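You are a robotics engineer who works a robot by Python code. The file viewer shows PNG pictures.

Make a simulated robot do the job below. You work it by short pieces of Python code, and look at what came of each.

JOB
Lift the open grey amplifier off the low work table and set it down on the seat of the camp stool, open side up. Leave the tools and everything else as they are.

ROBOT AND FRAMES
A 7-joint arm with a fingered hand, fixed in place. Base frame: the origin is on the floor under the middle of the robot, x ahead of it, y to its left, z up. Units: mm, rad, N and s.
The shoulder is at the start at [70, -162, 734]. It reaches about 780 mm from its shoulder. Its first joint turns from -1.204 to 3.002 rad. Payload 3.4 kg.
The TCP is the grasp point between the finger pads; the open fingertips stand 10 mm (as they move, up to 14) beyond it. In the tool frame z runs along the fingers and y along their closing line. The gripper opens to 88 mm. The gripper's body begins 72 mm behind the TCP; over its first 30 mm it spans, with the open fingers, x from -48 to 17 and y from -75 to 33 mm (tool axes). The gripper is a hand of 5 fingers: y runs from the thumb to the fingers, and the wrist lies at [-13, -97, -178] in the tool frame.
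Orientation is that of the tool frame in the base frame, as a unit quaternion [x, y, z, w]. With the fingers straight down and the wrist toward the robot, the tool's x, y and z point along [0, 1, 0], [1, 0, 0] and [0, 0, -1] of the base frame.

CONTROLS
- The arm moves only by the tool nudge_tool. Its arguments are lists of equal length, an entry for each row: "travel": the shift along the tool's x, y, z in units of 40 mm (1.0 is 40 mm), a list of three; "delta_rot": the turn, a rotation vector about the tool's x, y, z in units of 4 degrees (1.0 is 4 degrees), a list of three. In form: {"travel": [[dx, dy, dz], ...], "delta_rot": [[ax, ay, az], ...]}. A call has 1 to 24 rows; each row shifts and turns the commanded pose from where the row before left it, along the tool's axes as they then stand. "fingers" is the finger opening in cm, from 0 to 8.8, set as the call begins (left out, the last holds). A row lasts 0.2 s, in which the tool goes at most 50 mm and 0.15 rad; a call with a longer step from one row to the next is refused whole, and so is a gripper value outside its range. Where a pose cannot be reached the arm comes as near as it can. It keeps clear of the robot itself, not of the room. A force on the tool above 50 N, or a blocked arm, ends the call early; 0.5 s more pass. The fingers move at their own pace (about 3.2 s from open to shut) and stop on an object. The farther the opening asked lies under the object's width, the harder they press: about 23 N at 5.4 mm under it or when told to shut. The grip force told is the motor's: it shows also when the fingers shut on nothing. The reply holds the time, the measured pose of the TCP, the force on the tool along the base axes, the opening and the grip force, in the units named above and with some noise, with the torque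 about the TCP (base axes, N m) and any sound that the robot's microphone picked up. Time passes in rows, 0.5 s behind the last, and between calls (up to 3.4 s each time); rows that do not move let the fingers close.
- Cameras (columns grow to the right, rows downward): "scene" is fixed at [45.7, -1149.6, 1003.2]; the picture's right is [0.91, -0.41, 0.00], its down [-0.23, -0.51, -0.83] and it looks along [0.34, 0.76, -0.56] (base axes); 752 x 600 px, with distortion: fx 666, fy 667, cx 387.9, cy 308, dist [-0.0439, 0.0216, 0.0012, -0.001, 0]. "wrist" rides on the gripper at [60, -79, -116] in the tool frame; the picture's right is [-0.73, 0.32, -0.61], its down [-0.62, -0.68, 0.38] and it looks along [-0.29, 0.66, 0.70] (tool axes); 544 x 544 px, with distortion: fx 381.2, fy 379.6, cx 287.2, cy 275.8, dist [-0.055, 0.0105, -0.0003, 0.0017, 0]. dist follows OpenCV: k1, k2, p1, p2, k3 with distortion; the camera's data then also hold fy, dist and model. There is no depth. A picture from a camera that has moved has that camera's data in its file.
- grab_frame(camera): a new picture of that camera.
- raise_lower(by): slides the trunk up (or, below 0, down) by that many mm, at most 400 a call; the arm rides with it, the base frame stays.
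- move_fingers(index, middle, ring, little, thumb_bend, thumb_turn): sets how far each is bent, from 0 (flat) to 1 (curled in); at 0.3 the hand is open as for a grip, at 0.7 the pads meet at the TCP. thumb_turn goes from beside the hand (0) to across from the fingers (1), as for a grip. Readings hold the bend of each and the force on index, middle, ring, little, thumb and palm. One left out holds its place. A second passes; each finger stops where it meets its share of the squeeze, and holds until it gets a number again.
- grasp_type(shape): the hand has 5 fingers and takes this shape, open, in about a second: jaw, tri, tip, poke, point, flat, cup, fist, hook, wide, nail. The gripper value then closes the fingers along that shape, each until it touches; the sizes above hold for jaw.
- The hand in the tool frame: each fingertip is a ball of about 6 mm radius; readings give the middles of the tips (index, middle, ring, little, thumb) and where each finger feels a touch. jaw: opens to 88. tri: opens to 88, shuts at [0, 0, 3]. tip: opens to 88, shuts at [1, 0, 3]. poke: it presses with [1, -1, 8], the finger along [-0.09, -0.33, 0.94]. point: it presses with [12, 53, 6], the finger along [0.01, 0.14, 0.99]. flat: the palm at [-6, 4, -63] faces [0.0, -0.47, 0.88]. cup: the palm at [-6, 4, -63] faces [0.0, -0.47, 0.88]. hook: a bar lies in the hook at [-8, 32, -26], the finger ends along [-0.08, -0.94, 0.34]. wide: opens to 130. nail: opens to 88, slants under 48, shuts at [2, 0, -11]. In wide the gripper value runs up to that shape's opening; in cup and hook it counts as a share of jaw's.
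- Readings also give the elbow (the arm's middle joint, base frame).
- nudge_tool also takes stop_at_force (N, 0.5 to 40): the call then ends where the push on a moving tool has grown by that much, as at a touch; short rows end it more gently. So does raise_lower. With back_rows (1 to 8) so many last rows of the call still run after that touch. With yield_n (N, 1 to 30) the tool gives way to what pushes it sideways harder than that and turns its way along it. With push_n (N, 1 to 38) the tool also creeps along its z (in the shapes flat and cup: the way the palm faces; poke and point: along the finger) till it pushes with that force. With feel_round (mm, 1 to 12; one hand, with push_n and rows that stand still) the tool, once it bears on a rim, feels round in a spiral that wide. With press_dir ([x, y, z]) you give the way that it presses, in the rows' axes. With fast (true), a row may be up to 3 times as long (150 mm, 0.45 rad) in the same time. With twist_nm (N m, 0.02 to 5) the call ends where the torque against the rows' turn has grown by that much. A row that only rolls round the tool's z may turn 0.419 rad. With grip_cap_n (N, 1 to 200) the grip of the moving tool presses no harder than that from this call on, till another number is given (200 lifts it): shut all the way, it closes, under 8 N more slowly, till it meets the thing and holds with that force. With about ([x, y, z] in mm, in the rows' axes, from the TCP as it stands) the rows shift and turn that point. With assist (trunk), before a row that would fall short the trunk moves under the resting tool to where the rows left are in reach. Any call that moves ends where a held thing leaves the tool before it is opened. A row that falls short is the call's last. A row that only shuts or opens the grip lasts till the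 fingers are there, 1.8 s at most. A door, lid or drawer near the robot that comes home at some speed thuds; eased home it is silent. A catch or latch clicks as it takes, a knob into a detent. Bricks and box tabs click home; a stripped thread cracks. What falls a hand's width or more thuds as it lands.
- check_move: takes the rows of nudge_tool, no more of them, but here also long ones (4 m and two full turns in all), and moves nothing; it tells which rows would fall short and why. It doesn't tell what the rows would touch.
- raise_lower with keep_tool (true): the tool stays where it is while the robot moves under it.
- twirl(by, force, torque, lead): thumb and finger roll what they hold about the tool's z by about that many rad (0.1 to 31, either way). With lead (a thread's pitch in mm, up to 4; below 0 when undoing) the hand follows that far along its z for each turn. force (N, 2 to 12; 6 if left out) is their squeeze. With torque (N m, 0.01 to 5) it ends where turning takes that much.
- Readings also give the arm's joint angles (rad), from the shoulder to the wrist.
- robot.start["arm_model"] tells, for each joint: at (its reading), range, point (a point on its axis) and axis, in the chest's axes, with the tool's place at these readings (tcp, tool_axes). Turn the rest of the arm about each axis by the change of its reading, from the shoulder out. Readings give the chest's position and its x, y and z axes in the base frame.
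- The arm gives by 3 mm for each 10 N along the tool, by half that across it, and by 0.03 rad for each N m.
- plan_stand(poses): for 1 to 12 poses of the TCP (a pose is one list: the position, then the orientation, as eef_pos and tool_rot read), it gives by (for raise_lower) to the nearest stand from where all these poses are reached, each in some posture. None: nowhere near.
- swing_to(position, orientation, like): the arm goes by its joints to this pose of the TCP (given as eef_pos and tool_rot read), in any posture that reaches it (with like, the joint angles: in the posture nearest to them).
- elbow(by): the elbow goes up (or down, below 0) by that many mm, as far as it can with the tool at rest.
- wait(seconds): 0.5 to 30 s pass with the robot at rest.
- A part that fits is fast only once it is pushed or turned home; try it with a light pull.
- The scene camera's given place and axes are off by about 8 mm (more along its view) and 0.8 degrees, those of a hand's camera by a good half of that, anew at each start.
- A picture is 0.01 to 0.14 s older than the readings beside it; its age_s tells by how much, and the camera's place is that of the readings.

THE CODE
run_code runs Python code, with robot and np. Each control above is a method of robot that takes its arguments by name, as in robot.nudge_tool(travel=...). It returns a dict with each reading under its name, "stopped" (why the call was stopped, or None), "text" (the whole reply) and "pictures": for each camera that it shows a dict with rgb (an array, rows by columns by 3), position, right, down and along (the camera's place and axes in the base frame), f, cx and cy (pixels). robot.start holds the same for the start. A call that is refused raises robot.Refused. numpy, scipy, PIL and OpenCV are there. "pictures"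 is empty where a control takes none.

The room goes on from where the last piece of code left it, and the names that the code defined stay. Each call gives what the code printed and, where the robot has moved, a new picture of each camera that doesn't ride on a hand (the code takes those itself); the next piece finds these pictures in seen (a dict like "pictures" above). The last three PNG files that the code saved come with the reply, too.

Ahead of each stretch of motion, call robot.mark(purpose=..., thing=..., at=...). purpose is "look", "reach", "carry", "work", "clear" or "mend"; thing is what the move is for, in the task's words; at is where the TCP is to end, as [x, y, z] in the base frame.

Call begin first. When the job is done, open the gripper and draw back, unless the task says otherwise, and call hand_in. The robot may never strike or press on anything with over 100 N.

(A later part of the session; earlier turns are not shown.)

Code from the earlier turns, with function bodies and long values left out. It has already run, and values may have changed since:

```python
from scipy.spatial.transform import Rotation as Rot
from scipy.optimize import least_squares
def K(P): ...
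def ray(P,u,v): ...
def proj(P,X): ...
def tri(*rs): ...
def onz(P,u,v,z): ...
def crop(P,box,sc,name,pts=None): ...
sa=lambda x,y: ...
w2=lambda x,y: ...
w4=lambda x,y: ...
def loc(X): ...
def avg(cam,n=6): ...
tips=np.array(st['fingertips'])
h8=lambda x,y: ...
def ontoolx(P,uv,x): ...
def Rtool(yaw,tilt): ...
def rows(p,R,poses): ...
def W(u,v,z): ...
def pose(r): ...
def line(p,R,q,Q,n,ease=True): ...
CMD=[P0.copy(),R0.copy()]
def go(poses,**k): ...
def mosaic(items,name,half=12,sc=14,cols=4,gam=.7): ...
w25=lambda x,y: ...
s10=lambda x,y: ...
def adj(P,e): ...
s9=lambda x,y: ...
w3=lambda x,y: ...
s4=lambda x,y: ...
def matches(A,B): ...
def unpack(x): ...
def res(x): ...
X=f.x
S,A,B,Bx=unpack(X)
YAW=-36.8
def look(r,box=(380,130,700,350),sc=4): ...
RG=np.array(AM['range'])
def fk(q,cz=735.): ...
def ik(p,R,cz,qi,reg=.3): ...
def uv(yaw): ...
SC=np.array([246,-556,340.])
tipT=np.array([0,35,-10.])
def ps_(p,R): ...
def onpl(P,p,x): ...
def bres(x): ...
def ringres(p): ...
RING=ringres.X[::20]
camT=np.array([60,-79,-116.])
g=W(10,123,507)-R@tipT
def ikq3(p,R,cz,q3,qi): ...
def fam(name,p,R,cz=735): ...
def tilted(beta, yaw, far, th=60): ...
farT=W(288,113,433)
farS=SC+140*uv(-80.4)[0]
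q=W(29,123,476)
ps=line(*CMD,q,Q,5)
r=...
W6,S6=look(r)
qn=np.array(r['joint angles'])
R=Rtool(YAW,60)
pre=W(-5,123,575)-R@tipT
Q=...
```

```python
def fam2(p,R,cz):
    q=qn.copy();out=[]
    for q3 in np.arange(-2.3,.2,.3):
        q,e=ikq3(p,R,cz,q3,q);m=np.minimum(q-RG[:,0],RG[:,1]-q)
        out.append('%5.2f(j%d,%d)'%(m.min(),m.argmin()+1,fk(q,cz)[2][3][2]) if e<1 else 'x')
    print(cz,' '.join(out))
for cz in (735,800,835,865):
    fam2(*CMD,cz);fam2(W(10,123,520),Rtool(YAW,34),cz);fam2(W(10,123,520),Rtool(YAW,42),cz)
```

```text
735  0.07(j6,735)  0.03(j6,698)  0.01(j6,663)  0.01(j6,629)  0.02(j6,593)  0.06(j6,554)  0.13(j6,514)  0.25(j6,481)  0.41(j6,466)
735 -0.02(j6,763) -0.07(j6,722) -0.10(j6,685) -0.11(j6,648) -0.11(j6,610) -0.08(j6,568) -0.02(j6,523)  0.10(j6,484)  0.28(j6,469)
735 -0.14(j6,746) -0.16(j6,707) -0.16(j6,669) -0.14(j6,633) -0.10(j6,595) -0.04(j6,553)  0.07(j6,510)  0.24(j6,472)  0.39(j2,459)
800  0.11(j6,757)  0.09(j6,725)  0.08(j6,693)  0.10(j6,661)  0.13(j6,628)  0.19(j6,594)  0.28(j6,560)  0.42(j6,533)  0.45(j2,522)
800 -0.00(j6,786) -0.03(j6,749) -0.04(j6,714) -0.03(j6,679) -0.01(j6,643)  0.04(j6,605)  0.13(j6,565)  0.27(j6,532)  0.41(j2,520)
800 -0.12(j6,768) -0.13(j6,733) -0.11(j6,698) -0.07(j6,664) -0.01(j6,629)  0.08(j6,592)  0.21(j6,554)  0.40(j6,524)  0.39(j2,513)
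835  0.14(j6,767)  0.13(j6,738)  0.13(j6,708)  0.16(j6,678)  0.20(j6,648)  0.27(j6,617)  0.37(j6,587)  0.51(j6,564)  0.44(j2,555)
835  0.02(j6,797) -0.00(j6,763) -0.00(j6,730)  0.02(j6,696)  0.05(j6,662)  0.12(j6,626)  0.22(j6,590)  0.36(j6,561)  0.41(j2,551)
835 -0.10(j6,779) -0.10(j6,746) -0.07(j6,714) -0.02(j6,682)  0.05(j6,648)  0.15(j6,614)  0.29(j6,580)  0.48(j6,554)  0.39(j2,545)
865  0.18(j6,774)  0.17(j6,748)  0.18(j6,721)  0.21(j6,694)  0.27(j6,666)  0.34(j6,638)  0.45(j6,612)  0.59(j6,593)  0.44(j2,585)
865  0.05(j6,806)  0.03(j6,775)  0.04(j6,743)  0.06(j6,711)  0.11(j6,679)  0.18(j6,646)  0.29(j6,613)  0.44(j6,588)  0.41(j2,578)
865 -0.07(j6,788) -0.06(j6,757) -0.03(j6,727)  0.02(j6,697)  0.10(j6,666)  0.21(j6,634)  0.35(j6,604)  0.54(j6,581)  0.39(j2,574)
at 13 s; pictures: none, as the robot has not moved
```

```python
robot.mark(purpose='mend',thing='open grey amplifier',at=CMD[0].tolist())
r=robot.raise_lower(by=100,keep_tool=True);print(r['text'])
if r['stopped'] is None:
    r=robot.elbow(by=-190);print(r['text'])
print(loc(r['eef_pos']))
R=Rtool(YAW,60);pre=W(-5,123,575)-R@tipT;g=W(10,123,507)-R@tipT
for b in (0,15,30):
    poses=[(pre,R),(g,R),tilted(b,YAW,farT+[0,0,30]),tilted(b,-58,np.array([580,-640,460.])),tilted(b,-80.4,farS+[0,0,60]),tilted(b,-80.4,farS),tilted(0,-80.4,farS)]
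    print(b,robot.check_move(**rows(*CMD,poses))['text'])
```

```text
time_s: 15.4
eef_pos: [614.0, -303.9, 475.6]
tool_rot: [0.856, 0.431, 0.128, 0.256]
force: [0.3, -0.4, 0.0]
wrist_torque: [-0.02, -0.03, 0.01]
grip_width: 83.0
finger_force: 0.0
shape: jaw
bend: [0.3, 0.3, 0.3, 0.32, 0.34, 0.97]
finger forces: [0.1, 0.0, 0.1, 0.0, 0.0, 0.0]
fingertips: [[5.1, 50.5, 2.1], [-9.7, 50.0, 2.2], [-24.0, 50.0, -0.3], [-36.3, 47.5, -15.7], [0.4, -49.9, 1.3]]
joint angles: [1.401, 0.595, -2.321, 1.396, 0.166, -1.272, 2.384]
elbow: [329.9, -317.2, 768.4]
trunk travel left (down, up): [-320.0, 620.0]
chest position: [1.1, -1.3, 833.5]
chest axes: [[1.0, 0.0, -0.001], [0.0, 1.0, 0.0017], [0.001, -0.0017, 1.0]]
time_s: 18.0
eef_pos: [614.4, -302.7, 476.5]
tool_rot: [0.856, 0.431, 0.128, 0.257]
force: [-0.3, 0.1, -0.4]
wrist_torque: [0.01, -0.02, -0.04]
grip_width: 83.0
finger_force: 0.0
shape: jaw
bend: [0.3, 0.3, 0.3, 0.32, 0.34, 0.97]
finger forces: [0.0, 0.0, 0.0, 0.1, 0.1, 0.1]
fingertips: [[5.1, 50.5, 2.1], [-9.7, 50.0, 2.2], [-24.0, 50.0, -0.3], [-36.3, 47.5, -15.7], [0.4, -49.9, 1.3]]
joint angles: [0.412, 0.408, -0.428, 1.401, -0.597, -1.021, 1.258]
elbow: [208.7, -273.2, 580.8]
trunk travel left (down, up): [-320.0, 620.0]
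chest position: [0.8, -1.3, 833.4]
chest axes: [[1.0, -0.0001, -0.0006], [0.0001, 1.0, 0.0016], [0.0006, -0.0016, 1.0]]
[ 28.51 122.99 476.5 ]
0 every row is in reach
fingertips at the last pose, as now bent (base frame): [[240.0, -436.0, 422.0], [227.0, -439.0, 422.0], [212.0, -439.0, 423.0], [197.0, -426.0, 429.0], [228.0, -386.0, 336.0]]
15 every row is in reach
fingertips at the last pose, as now bent (base frame): [[240.0, -436.0, 422.0], [227.0, -439.0, 422.0], [212.0, -439.0, 423.0], [197.0, -426.0, 429.0], [228.0, -386.0, 336.0]]
30 would fall short: row 7 (row 7: the arm would meet the robot's body; short by 132.0 mm and 0.454 rad; another posture of the arm reaches the last pose; with assist the robot looks for a place from which the rows are in reach)
fingertips at the last pose, as now bent (base frame): [[240.0, -436.0, 422.0], [227.0, -439.0, 422.0], [212.0, -439.0, 423.0], [197.0, -426.0, 429.0], [228.0, -386.0, 336.0]]
at 18 s; pictures: scene
```

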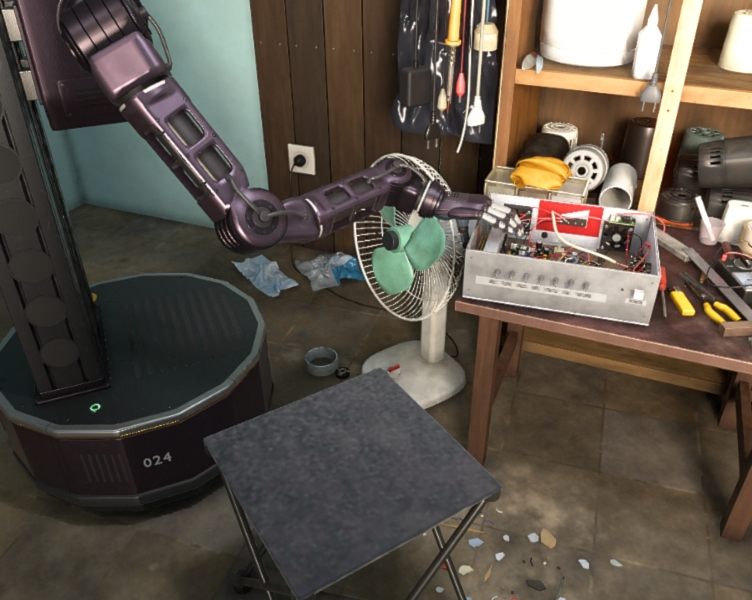

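```python
h4=lambda x,y:(380+x/4-.5,130+y/4-.5)
L,D,H=287.8,225.5,86.
def fitbox(obs,x0,planar=False):
    def T(x):
        if planar: return np.array([x[0],x[1],520.3]),Rot.from_euler('z',x[2],degrees=True).as_matrix()
        return x[:3],Rot.from_euler('ZYX',x[3:],degrees=True).as_matrix()
    def f(x):
        o,R=T(x);return np.concatenate([proj(P,o+R@np.array(b,float))[0]-np.array(p) for P,b,p in obs])
    s=least_squares(f,x0);print('box',s.x,'res',s.fun);return T(s.x),s.x
Wa=adj(W6,X[6:12])
(o,Rb),xb=fitbox([(S,(0,0,0),h4(343,478)),(S,(L,0,0),h4(1120,582)),(S,(0,0,-H),h4(329,665)),(S,(L,0,-H),h4(1073,783)),(S,(L,D,0),h4(1098,328)),(Wa,(0,D,0),w2(178,67)),(Wa,(L,D,0),w2(462,240))],[518,-384,-37],True)
FL=o;YAW=xb[2];U,V=uv(YAW)
R=Rtool(YAW,60);pre=W(-5,120,565)-R@tipT
robot.mark(purpose='mend',thing='open grey amplifier',at=pre.tolist())
r=go(line(*CMD,pre,R,8))
r=robot.grasp_type(shape='hook');print(r['text'])
W7,S7=look(r,(380,130,560,320),6)
```

```text
box [ 515.66 -377.22  -39.78] res [ 0.01 -0.25  0.36  0.84  0.06  0.04 -0.51 -0.81 -1.02  0.56  0.87 -0.91
  0.81 -1.06]
time_s: 20.0
eef_pos: [581.8, -275.5, 530.8]
tool_rot: [0.784, 0.368, 0.213, 0.452]
force: [0.1, -0.2, -0.3]
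wrist_torque: [-0.01, 0.01, -0.01]
grip_width: 83.0
finger_force: 0.1
shape: jaw
bend: [0.3, 0.3, 0.3, 0.32, 0.34, 0.97]
finger forces: [0.1, 0.1, 0.0, 0.1, 0.0, 0.0]
fingertips: [[5.1, 50.5, 2.1], [-9.7, 50.0, 2.2], [-24.0, 50.0, -0.3], [-36.3, 47.5, -15.7], [0.4, -49.9, 1.3]]
joint angles: [0.288, 0.365, -0.518, 1.497, -1.244, -1.143, 1.614]
elbow: [179.7, -259.5, 558.5]
joints allow a turn about the tool's z of: [1.396, -4.189]
trunk travel left (down, up): [-320.0, 620.0]
chest position: [0.7, -1.1, 833.4]
chest axes: [[1.0, 0.0, -0.0005], [0.0, 1.0, 0.0014], [0.0005, -0.0014, 1.0]]
meas-cmd [-0.    0.64  1.11] [0.04 0.13 0.01] loc [-14.25 120.49 530.8 ]
time_s: 21.6
eef_pos: [581.8, -275.8, 530.8]
tool_rot: [0.784, 0.368, 0.213, 0.452]
force: [0.2, -0.2, 0.6]
wrist_torque: [0.01, -0.02, -0.02]
grip_width: 40.0
finger_force: 0.1
shape: hook
bend: [0.56, 0.49, 0.56, 0.63, 0.34, 0.19]
finger forces: [0.0, 0.0, 0.1, 0.0, 0.1, 0.0]
fingertips: [[7.0, 30.4, -12.4], [-8.8, 33.8, -5.4], [-24.3, 27.5, -12.5], [-39.9, 20.7, -24.5], [42.2, 41.6, -34.7]]
joint angles: [0.288, 0.365, -0.518, 1.497, -1.244, -1.143, 1.614]
elbow: [179.7, -259.5, 558.5]
trunk travel left (down, up): [-320.0, 620.0]
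chest position: [0.7, -1.1, 833.4]
chest axes: [[1.0, 0.0, -0.0005], [0.0, 1.0, 0.0015], [0.0005, -0.0015, 1.0]]
tips loc [[ -9.59 127.22 563.33]
 [ -1.79 111.44 562.75]
 [-11.07  95.92 560.83]
 [-24.83  80.3  560.93]
 [-23.35 162.37 584.24]]
at 22 s; pictures: scene, w.png, h.png
```

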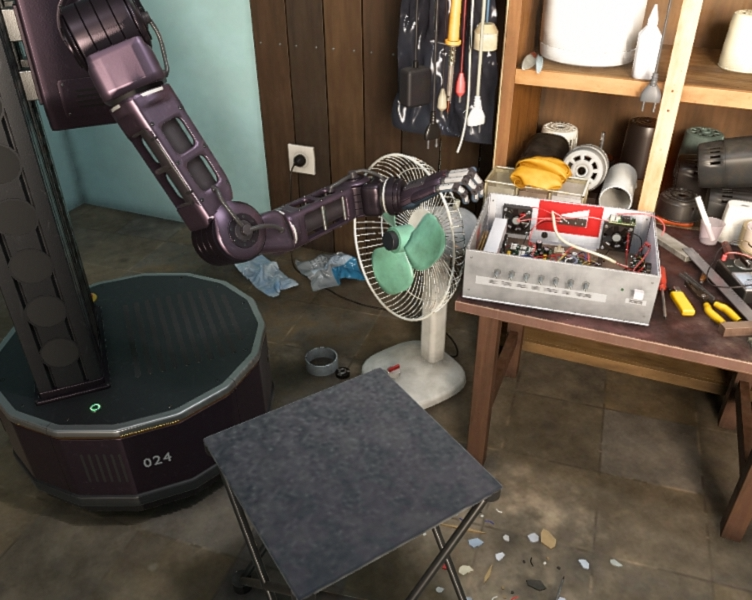

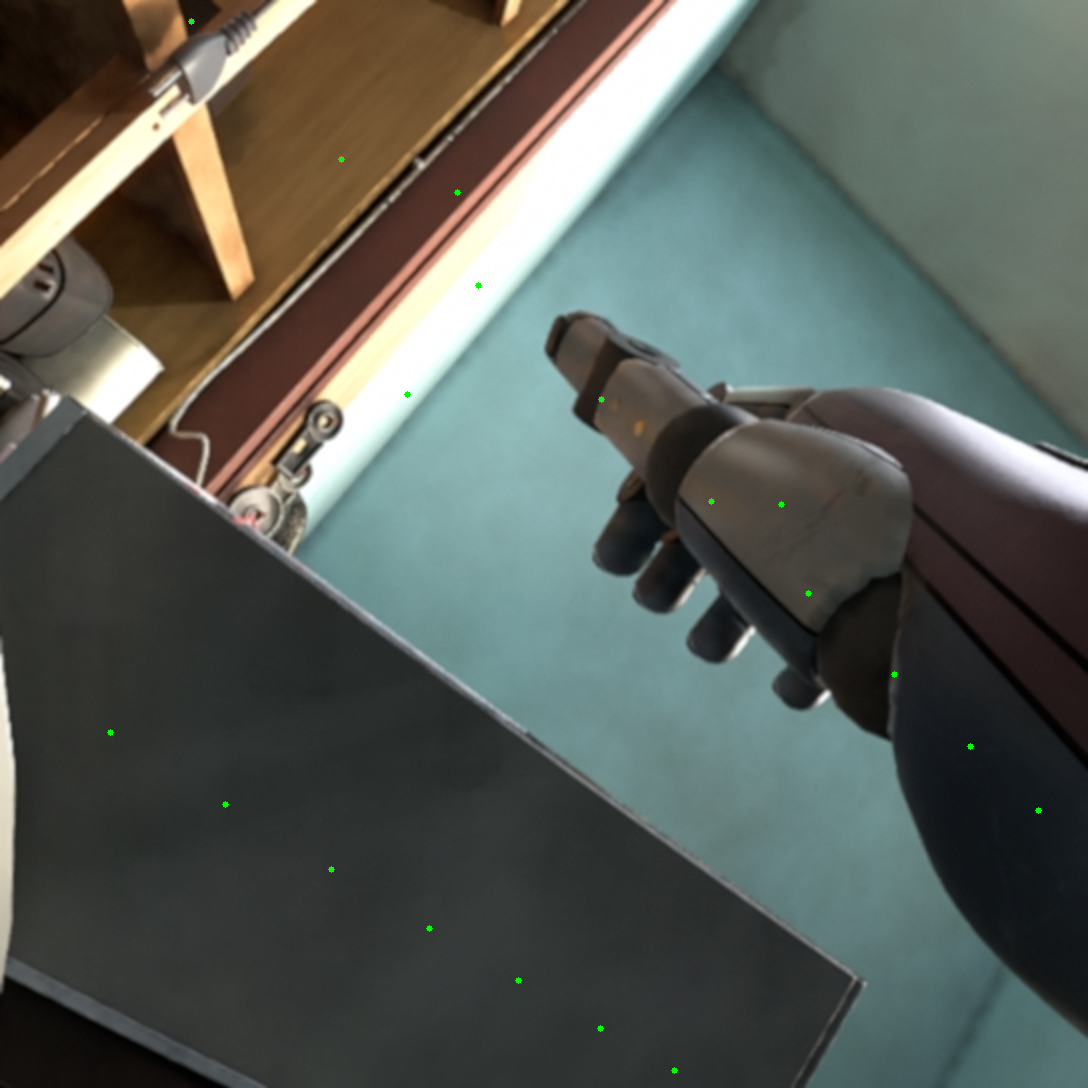

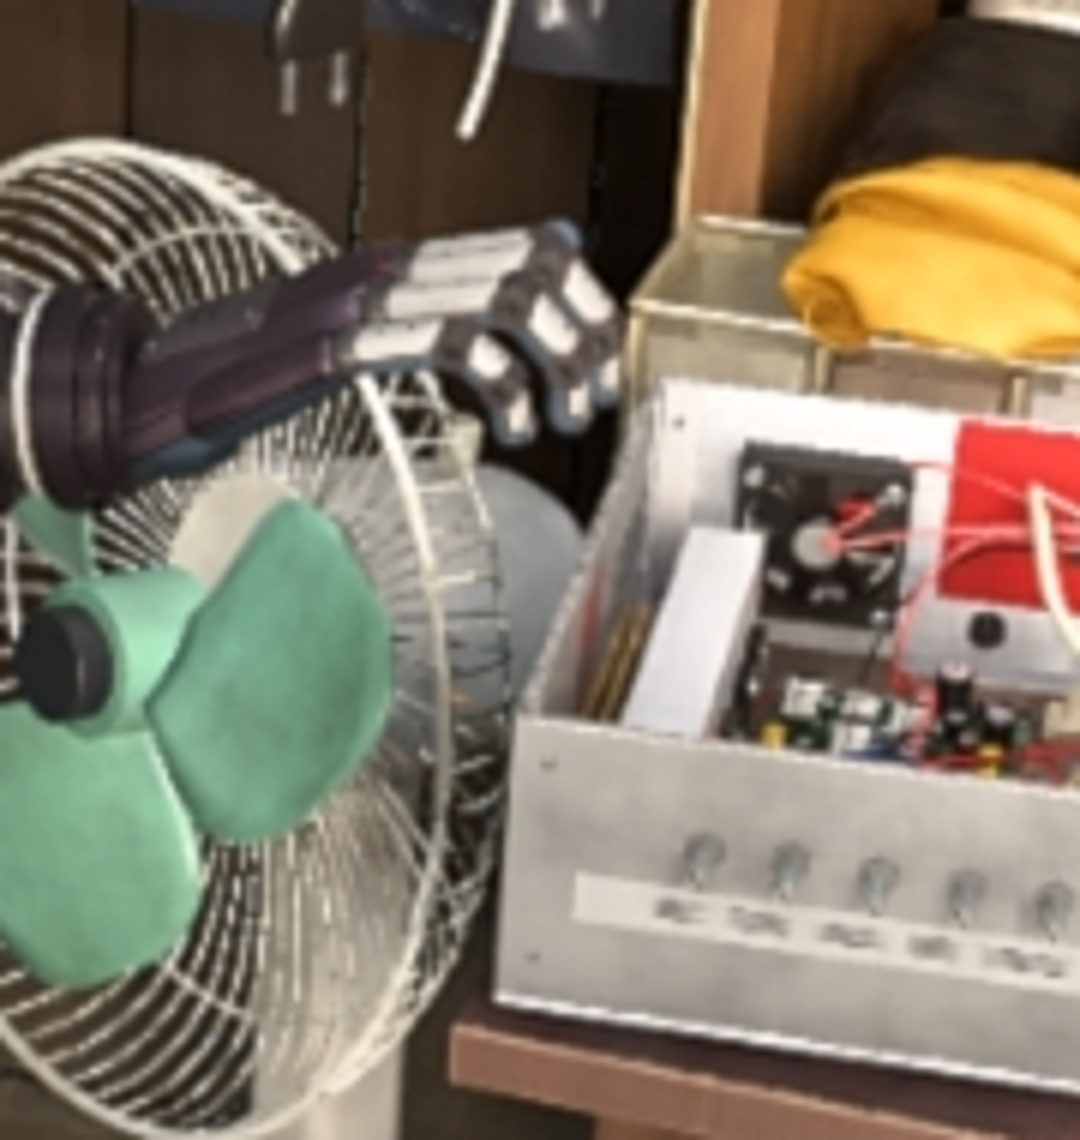

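```python
r7=r
robot.mark(purpose='mend',thing='open grey amplifier',at=pre.tolist())
r=robot.move_fingers(little=.2,thumb_turn=1.0,thumb_bend=.25);print(r['text'])
W8,S8=look(r,(380,130,560,320),6)
```

```text
time_s: 23.0
eef_pos: [581.8, -275.7, 530.8]
tool_rot: [0.784, 0.368, 0.213, 0.452]
force: [0.7, -0.5, 0.2]
mean force: [0.17, 0.06, 0.15]
wrist_torque: [0.0, 0.0, -0.01]
grip_width: 70.4
finger_force: 0.0
shape: fingers
bend: [0.59, 0.53, 0.58, 0.56, 0.34, 0.52]
finger forces: [0.0, 0.0, 0.0, 0.1, 0.0, 0.0]
fingertips: [[6.4, 27.7, -13.9], [-8.2, 31.0, -7.7], [-24.0, 25.6, -12.7], [-39.5, 25.9, -16.5], [57.4, -41.1, -13.1]]
joint angles: [0.288, 0.365, -0.518, 1.497, -1.244, -1.143, 1.614]
elbow: [179.7, -259.5, 558.5]
trunk travel left (down, up): [-320.0, 620.0]
chest position: [0.7, -1.1, 833.4]
chest axes: [[1.0, 0.0, -0.0005], [0.0, 1.0, 0.0015], [0.0005, -0.0015, 1.0]]
tips loc [[-12.3  126.7  561.75]
 [ -5.25 112.11 561.48]
 [-12.25  96.3  559.29]
 [-15.36  80.79 561.43]
 [-46.14 177.71 501.85]]
at 23 s; pictures: scene, w.png, h.png
```

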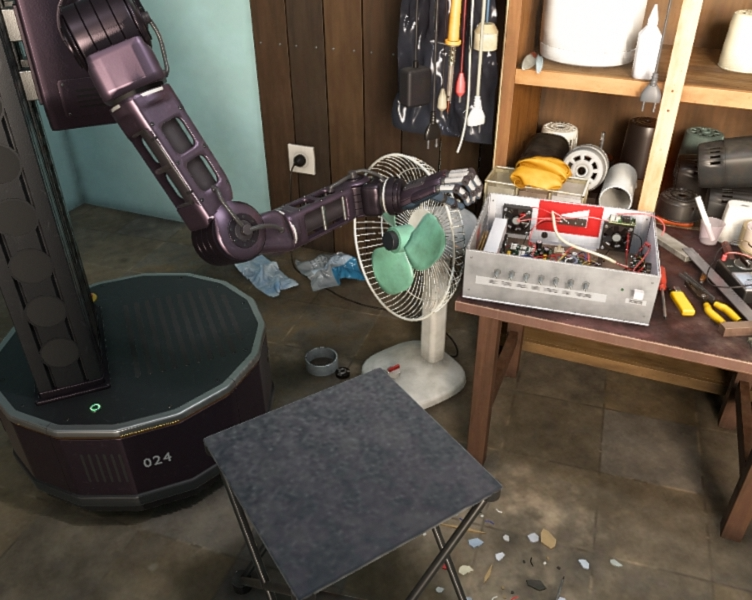

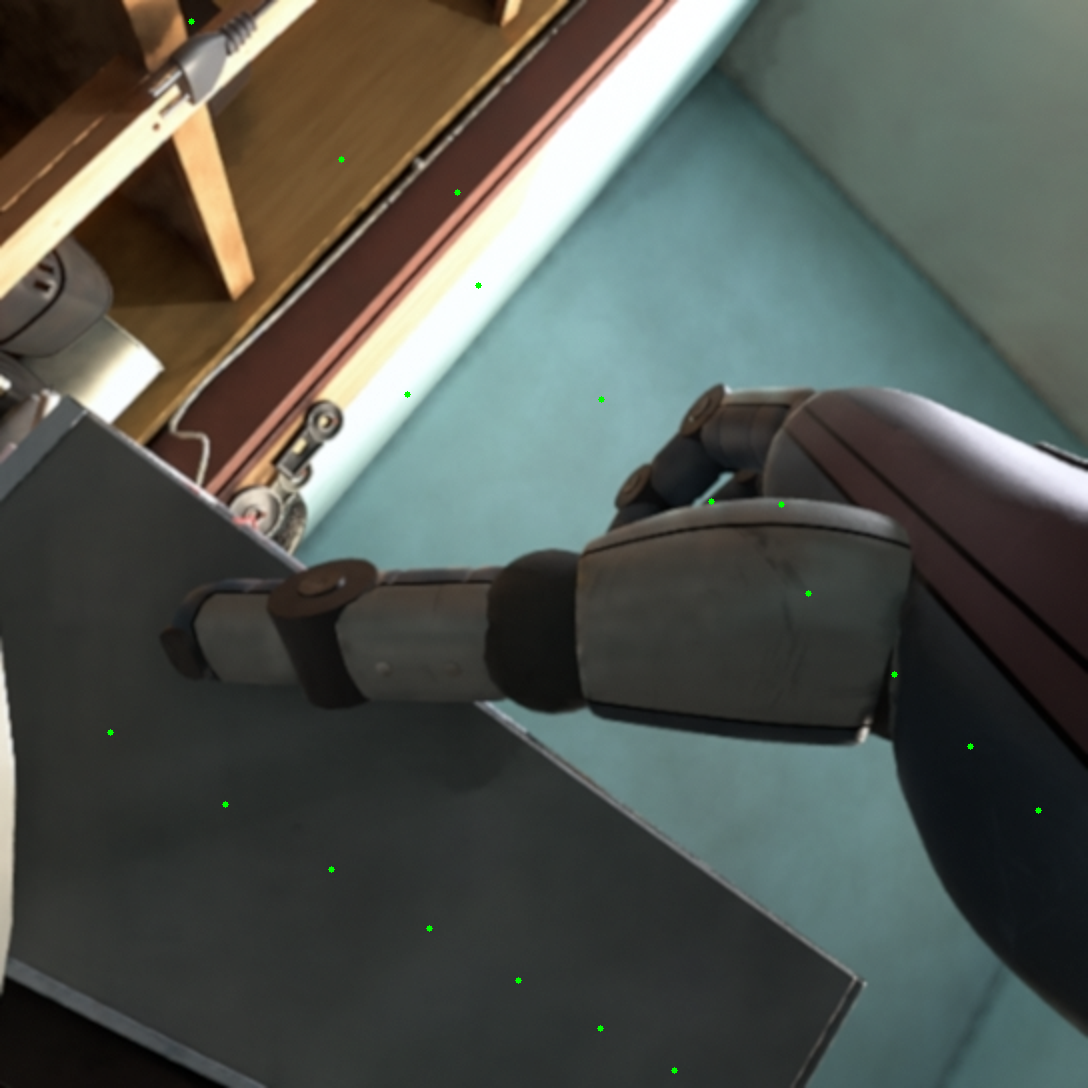

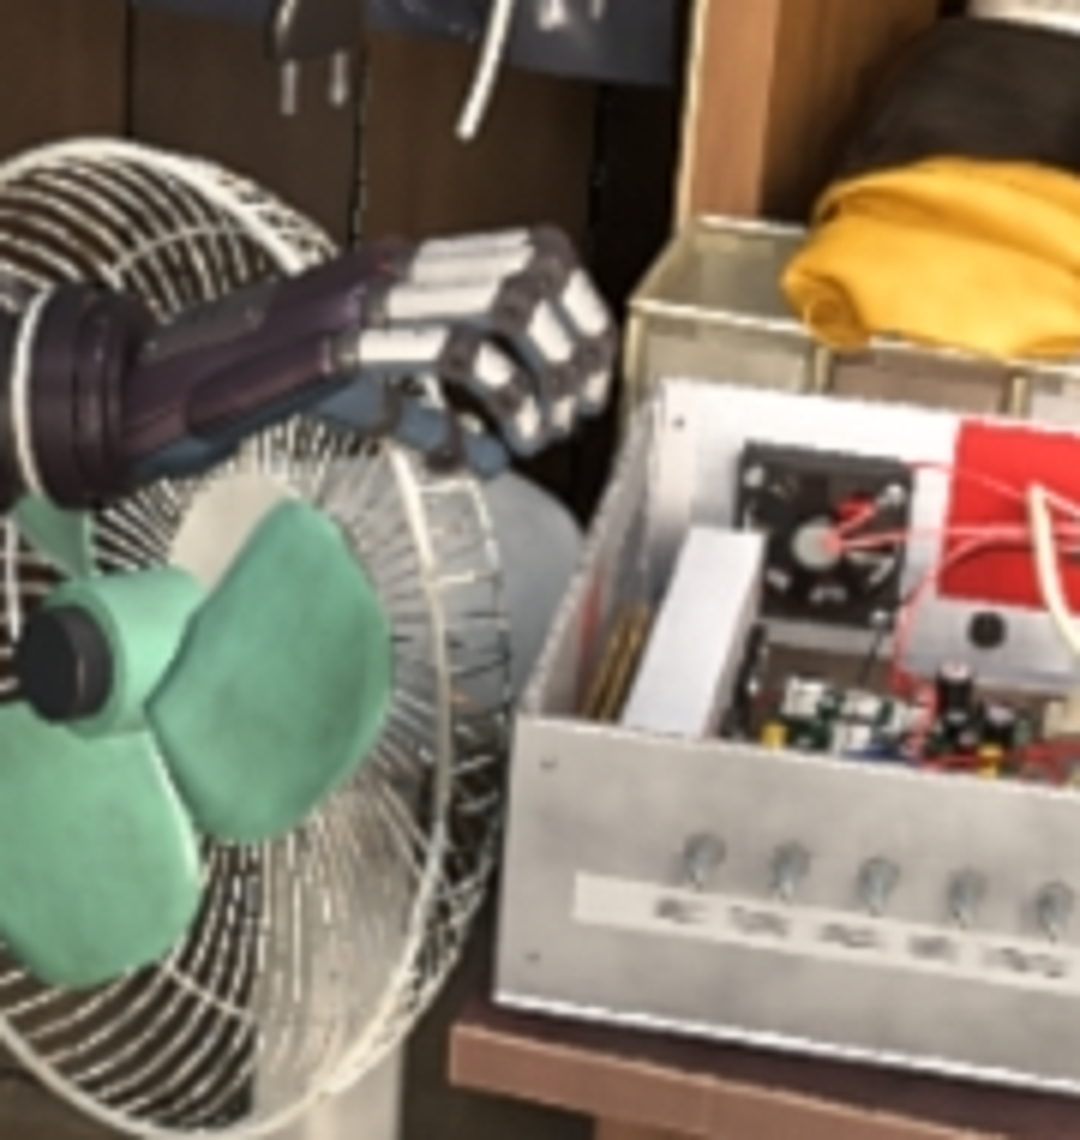

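```python
tipT=np.array([-8.8,26.6,-13.3]);TH=62;ROLL=-9
def Rh(yaw,th=None):
    return Rot.from_rotvec(uv(yaw)[0]*np.radians(ROLL)).as_matrix()@Rtool(yaw,TH if th is None else th)
def tilted(beta,yaw,far,extra=0):
    u,v=uv(yaw);Rb=Rot.from_rotvec(v*np.radians(beta)).as_matrix();R=Rot.from_rotvec(v*np.radians(beta-extra)).as_matrix()@Rh(yaw)
    return far+Rb@(-277*u+1*v+[0,0,74])-R@tipT,R
R=Rh(YAW);pre=W(14,114,535)-R@tipT;g=W(11,114,508)-R@tipT;farT=W(288,113,434)
for b in (0,10,20,30):
    poses=[(pre,R),(g,R),tilted(b,YAW,farT+[0,0,30]),tilted(b,-58,np.array([580,-640,460.])),tilted(b,-80.4,farS+[0,0,50]),tilted(b,-80.4,farS),tilted(b/2,-80.4,farS),tilted(0,-80.4,farS)]
    print(b,robot.check_move(**rows(*CMD,poses))['text'].split('\n')[0])
robot.mark(purpose='reach',thing='open grey amplifier',at=g.tolist())
ps=line(*CMD,pre,R,9)
r=go(ps)
W9,S9=look(r,(380,130,560,320),6)
```

```text
0 every row is in reach
10 every row is in reach
20 every row is in reach
30 would fall short: row 7 (row 7: the arm would meet the robot's body; short by 65.0 mm and 0.244 rad; another posture of the arm reaches the last pose; with assist the robot looks for a place from which the rows are in reach)
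time_s: 25.3
eef_pos: [600.9, -295.9, 506.1]
tool_rot: [0.757, 0.4, 0.158, 0.492]
force: [0.2, 0.6, -0.3]
wrist_torque: [0.0, 0.02, 0.03]
grip_width: 68.4
finger_force: 0.0
shape: fingers
bend: [0.59, 0.53, 0.58, 0.32, 0.33, 0.97]
finger forces: [0.0, 0.0, 0.0, 0.0, 0.0, 0.1]
fingertips: [[6.4, 27.7, -13.9], [-8.2, 31.0, -7.7], [-24.0, 25.6, -12.7], [-40.2, 47.2, -16.2], [-0.1, -54.5, 0.0]]
joint angles: [0.358, 0.37, -0.562, 1.283, -1.321, -1.093, 1.651]
elbow: [194.1, -259.6, 567.8]
joints allow a turn about the tool's z of: [2.094, -4.189]
trunk travel left (down, up): [-320.0, 620.0]
chest position: [0.7, -1.2, 833.4]
chest axes: [[1.0, 0.0, -0.0005], [0.0, 1.0, 0.0015], [0.0005, -0.0015, 1.0]]
meas-cmd [-0.47 -0.92  1.84] [0.12 0.19 0.03] loc [ 13.48 117.03 506.1 ]
tips loc [[ 14.26 128.14 535.72]
 [ 21.32 113.73 537.96]
 [ 14.41  97.73 538.03]
 [ 21.55  84.94 560.98]
 [-12.2  109.44 458.63]]
at 25 s; pictures: scene, w.png, h.png
```

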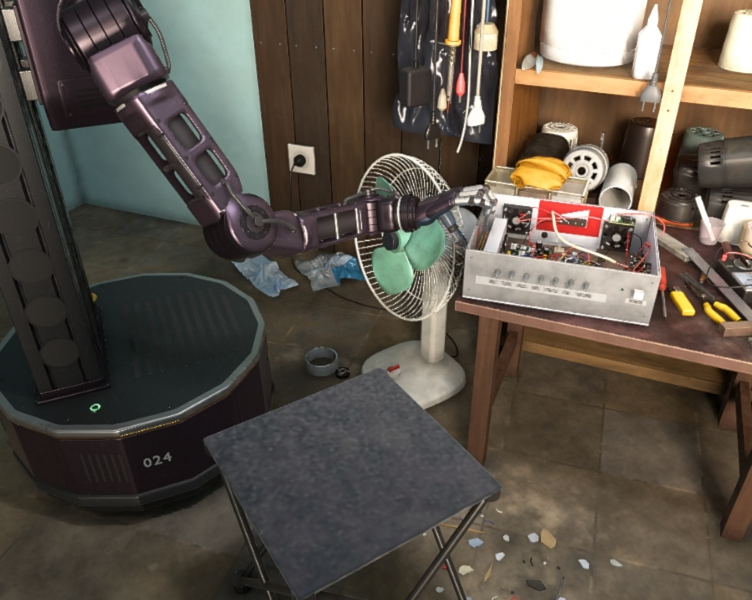

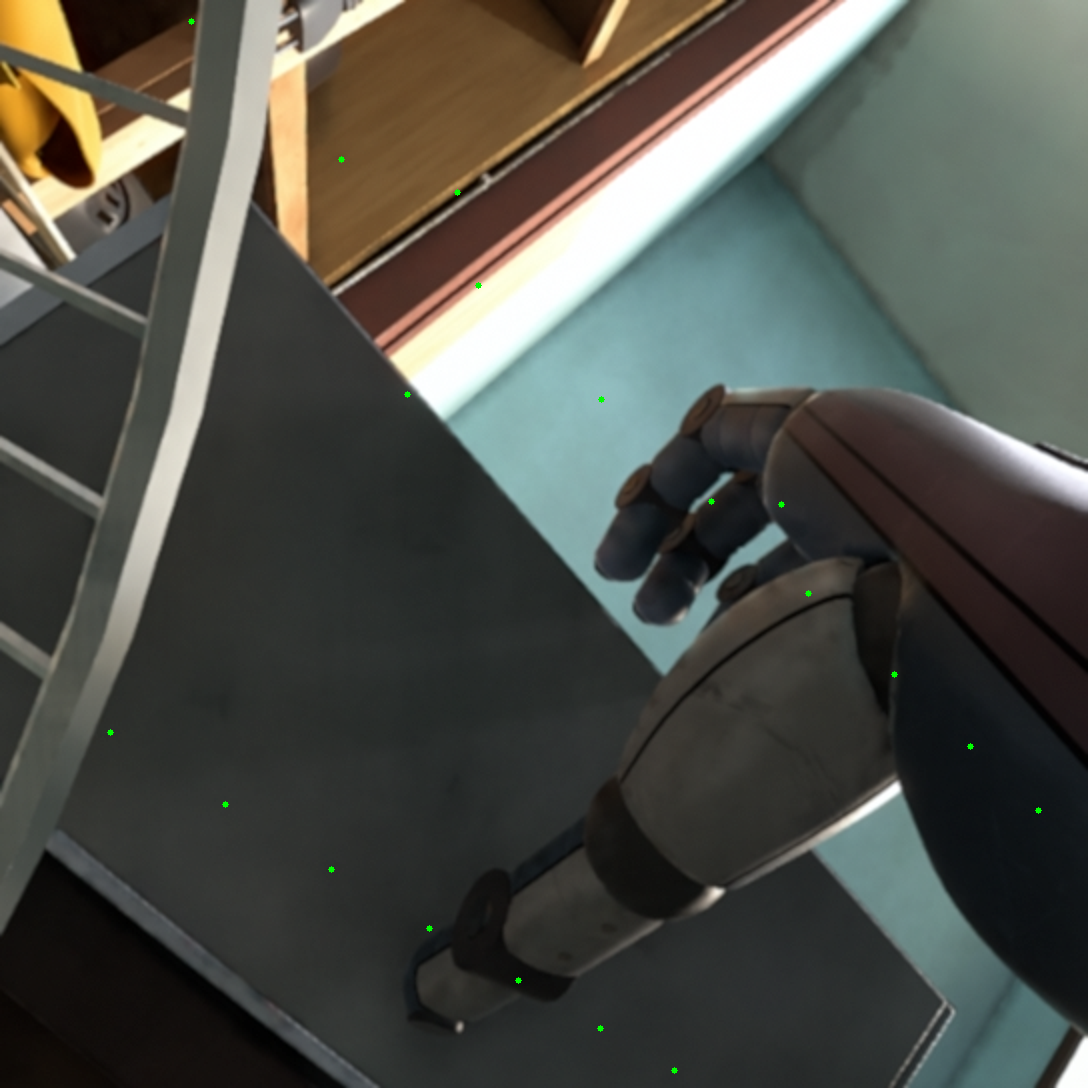

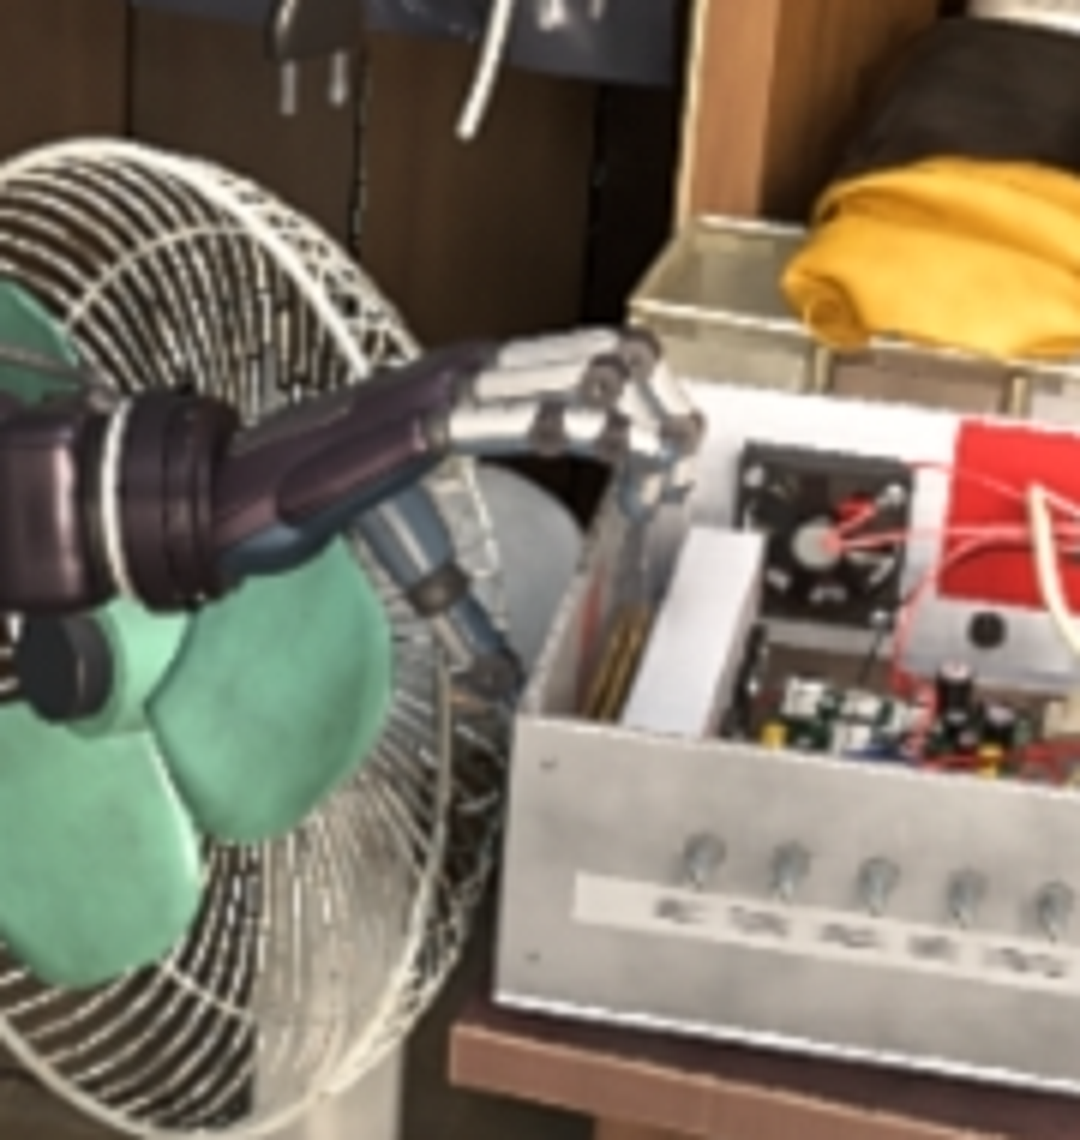

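```python
g=W(11,114.5,506.5)-R@tipT
robot.mark(purpose='reach',thing='open grey amplifier',at=g.tolist())
ps=[(W(u_,114.5,z_)-R@tipT,R) for u_,z_ in [(14,531),(14,526),(14,521),(13.5,516),(12.5,511),(11,506.5)]]
r=go(ps,stop_at_force=5)
print(r['stopped'])
def look(r,box=(380,130,700,350),sc=4):
    Wn=avg('wrist',2);Sn=avg('scene',2);p,R=pose(r);t=p+np.array(r['fingertips'])@R.T
    print('tips loc',np.array([loc(x) for x in t]))
    crop(Wn,(0,0,544,544),2,'w.png')
    crop(Sn,box,sc,'h.png')
    return Wn,Sn
if r['stopped'] is None:
    r=robot.move_fingers(thumb_bend=.7);print(r['text'])
    r=robot.wait(seconds=.5);print(r['text'])
W10,S10=look(r)
```

```text
time_s: 26.9
eef_pos: [599.7, -293.1, 475.6]
tool_rot: [0.757, 0.4, 0.158, 0.492]
force: [0.2, 0.6, 0.0]
wrist_torque: [-0.03, 0.02, 0.0]
grip_width: 68.4
finger_force: 0.1
shape: fingers
bend: [0.59, 0.53, 0.58, 0.22, 0.34, 0.97]
finger forces: [0.0, 0.0, 0.0, 0.0, 0.0, 0.0]
fingertips: [[6.4, 27.7, -13.9], [-8.2, 31.0, -7.7], [-24.0, 25.6, -12.7], [-42.1, 53.4, -20.5], [-0.1, -54.5, 0.0]]
joint angles: [0.368, 0.335, -0.593, 1.15, -1.391, -1.103, 1.777]
elbow: [198.9, -245.9, 566.9]
joints allow a turn about the tool's z of: [1.745, -4.189]
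trunk travel left (down, up): [-320.0, 620.0]
chest position: [0.8, -1.1, 833.4]
chest axes: [[1.0, 0.0, -0.0006], [0.0, 1.0, 0.0015], [0.0006, -0.0015, 1.0]]
meas-cmd [ 0.31 -0.43 -0.16] [0.12 0.19 0.03] loc [ 10.77 118.41 475.6 ]
None
time_s: 28.1
eef_pos: [598.1, -292.2, 473.0]
tool_rot: [0.765, 0.401, 0.154, 0.48]
force: [-1.8, 0.7, -0.6]
mean force: [-1.37, 0.72, 0.1]
wrist_torque: [0.79, 0.68, -0.15]
grip_width: 44.3
finger_force: 16.7
shape: fingers
bend: [0.54, 0.53, 0.54, 0.22, 0.36, 1.0]
finger forces: [9.2, 0.1, 6.5, 0.1, 17.2, 0.0]
fingertips: [[7.6, 31.5, -13.1], [-8.2, 31.0, -7.7], [-23.7, 28.4, -11.3], [-42.1, 53.4, -20.5], [-5.9, -23.4, 5.7]]
touch: [[8.4, 42.2, -24.0], -, [-24.0, 29.0, -16.0], -, [-5.1, -22.0, 8.4]]
joint angles: [0.363, 0.333, -0.579, 1.169, -1.358, -1.093, 1.745]
elbow: [198.0, -250.3, 563.4]
trunk travel left (down, up): [-320.0, 620.0]
chest position: [1.0, -1.4, 833.4]
chest axes: [[1.0, -0.0001, -0.0009], [0.0001, 1.0, 0.0018], [0.0009, -0.0018, 1.0]]
time_s: 28.6
eef_pos: [598.1, -292.1, 473.0]
tool_rot: [0.766, 0.4, 0.153, 0.479]
force: [-2.1, 1.1, -0.5]
mean force: [-2.64, 0.31, 0.1]
wrist_torque: [0.81, 0.69, -0.18]
grip_width: 43.9
finger_force: 16.6
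shape: fingers
bend: [0.54, 0.53, 0.54, 0.22, 0.35, 1.0]
finger forces: [9.4, 0.0, 6.5, 0.0, 18.0, 0.1]
fingertips: [[7.6, 31.5, -13.1], [-8.2, 31.0, -7.7], [-23.7, 28.4, -11.3], [-42.1, 53.4, -20.5], [-5.9, -23.4, 5.7]]
touch: [[7.1, 41.9, -23.0], -, [-22.9, 29.0, -15.2], -, [-4.4, -20.1, 7.7]]
joint angles: [0.361, 0.333, -0.578, 1.173, -1.354, -1.091, 1.742]
elbow: [198.0, -250.3, 563.4]
trunk travel left (down, up): [-320.0, 620.0]
chest position: [1.0, -1.4, 833.4]
chest axes: [[1.0, -0.0001, -0.0009], [0.0001, 1.0, 0.0018], [0.0009, -0.0018, 1.0]]
tips loc [[ 13.3  130.71 505.32]
 [ 17.72 114.62 504.58]
 [ 13.29  99.22 506.44]
 [ 17.81  84.93 535.14]
 [  2.14 108.89 451.02]]
at 29 s; pictures: scene, w.png, h.png
```

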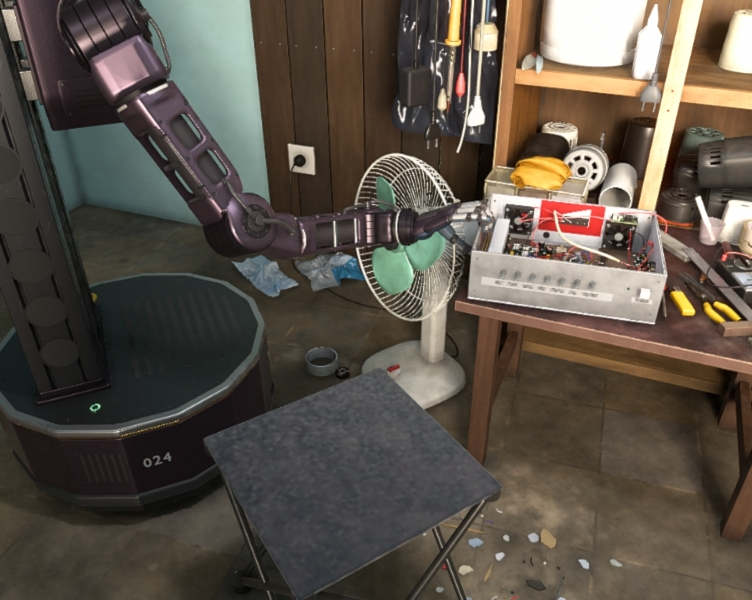

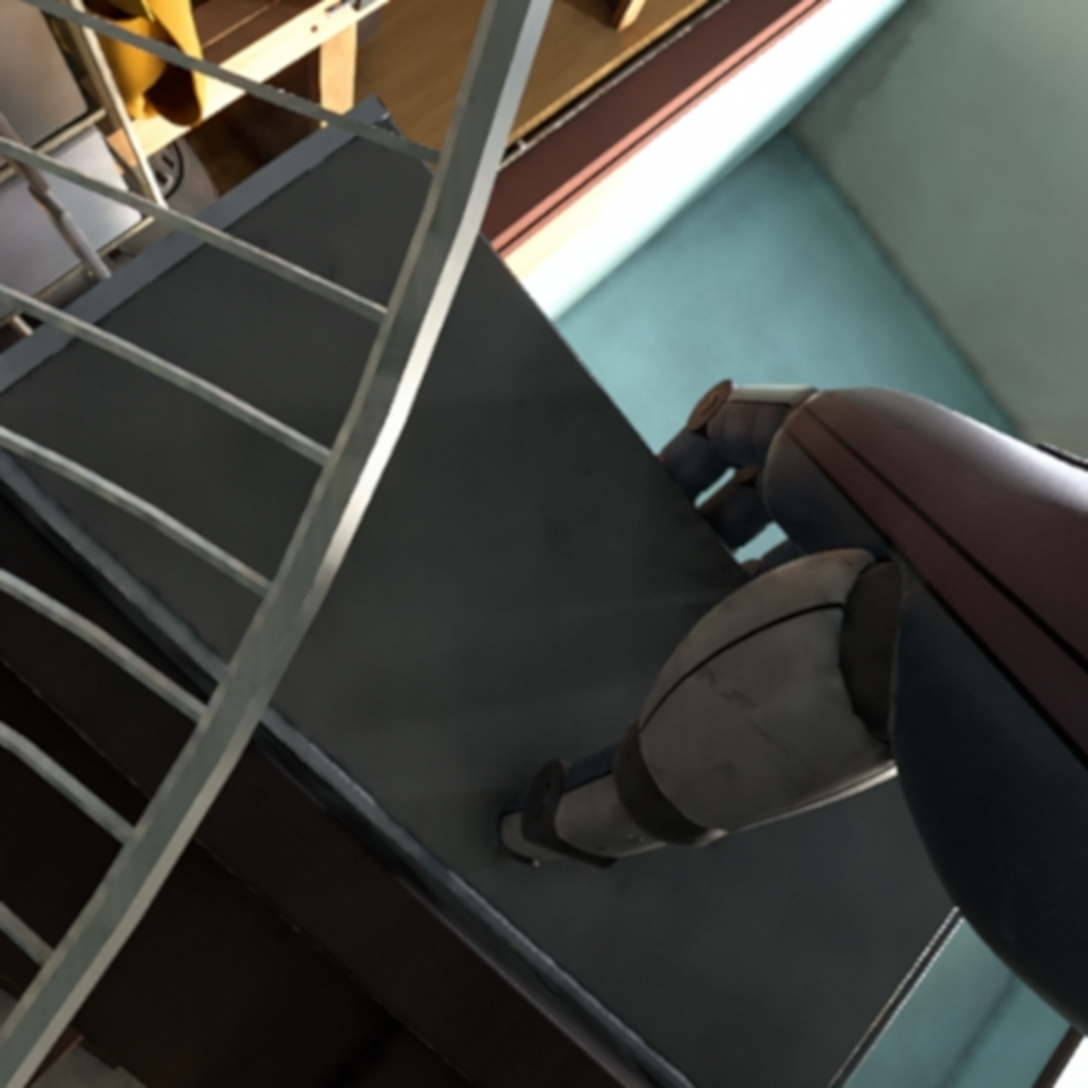

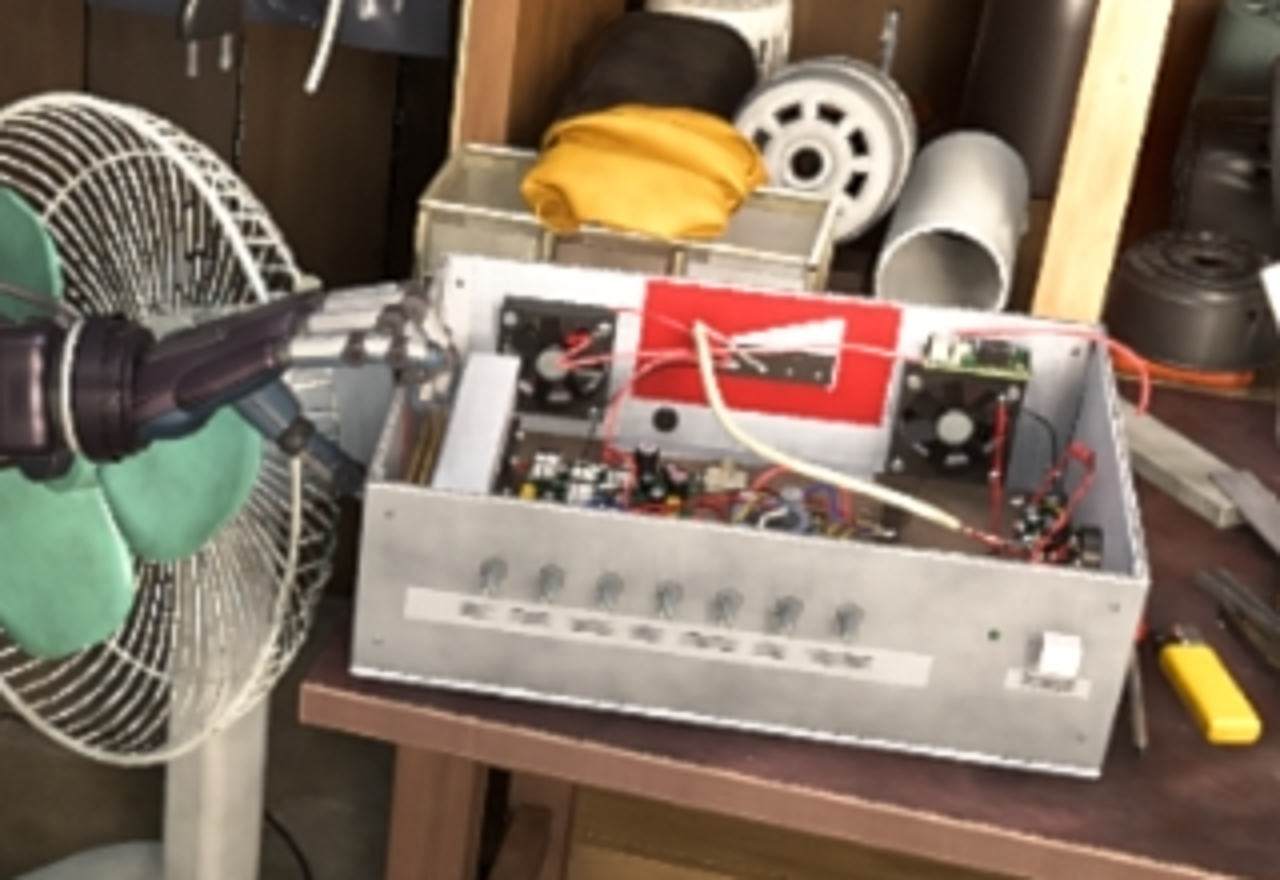

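```python
rimT=np.array([-8.8,38,-21.])
def rep(r):
    F=np.array(r.get('mean force',r['force']));T=np.array(r['wrist_torque']);p,R=pose(r)
    print('F uvz',F@U,F@V,F[2],'T uvz',T@U,T@V,T[2])
def step(dp,dth,n,hold=2,axis=None,**k):
    c=CMD[0]+CMD[1]@rimT;ax=V if axis is None else axis
    ps=[]
    for s in np.arange(1,n+1)/n:
        Q=Rot.from_rotvec(-ax*np.radians(dth*s)).as_matrix()@CMD[1];ps.append((c+np.array(dp)*s-Q@rimT,Q))
    robot.mark(purpose='carry',thing='open grey amplifier',at=ps[-1][0].tolist())
    r=go(ps+[ps[-1]]*hold,**k);rep(r);return r
r=step([0,0,6],7,6)
W11,S11=look(r)
```

```text
time_s: 30.4
eef_pos: [604.0, -296.4, 478.0]
tool_rot: [0.739, 0.39, 0.168, 0.523]
force: [1.4, 0.4, -12.4]
mean force: [0.39, 0.27, -11.76]
wrist_torque: [1.06, 1.25, 0.02]
grip_width: 46.3
finger_force: 25.7
shape: fingers
bend: [0.54, 0.53, 0.54, 0.22, 0.34, 1.0]
finger forces: [10.5, 0.1, 15.1, 0.0, 26.1, 0.0]
fingertips: [[7.2, 31.2, -13.0], [-8.2, 31.0, -7.7], [-23.4, 28.5, -10.5], [-39.3, 52.8, -19.9], [-0.7, -27.5, 5.8]]
touch: [[6.7, 33.4, -16.7], -, [-24.0, 31.5, -15.1], -, [-0.2, -25.1, 8.5]]
joint angles: [0.401, 0.328, -0.627, 1.056, -1.484, -1.14, 1.878]
elbow: [209.0, -247.5, 567.5]
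joints allow a turn about the tool's z of: [1.222, -4.189]
trunk travel left (down, up): [-320.0, 620.0]
chest position: [2.7, -3.3, 834.0]
chest axes: [[1.0, 0.0, -0.0028], [0.0, 1.0, 0.0026], [0.0028, -0.0026, 1.0]]
meas-cmd [ 0.47 -0.28 -4.17] [ 2.69  0.38 -0.43] loc [ 16.19 118.63 478.  ]
F uvz 0.1269966813056659 0.4570249915894613 -11.76 T uvz 0.01494523193540448 1.6388644361393645 0.02
tips loc [[ 16.94 131.12 510.21]
 [ 21.55 115.5  510.39]
 [ 17.83 100.35 511.66]
 [ 18.86  88.8  539.9 ]
 [ 10.4  113.6  450.95]]
at 30 s; pictures: scene, w.png, h.png
```

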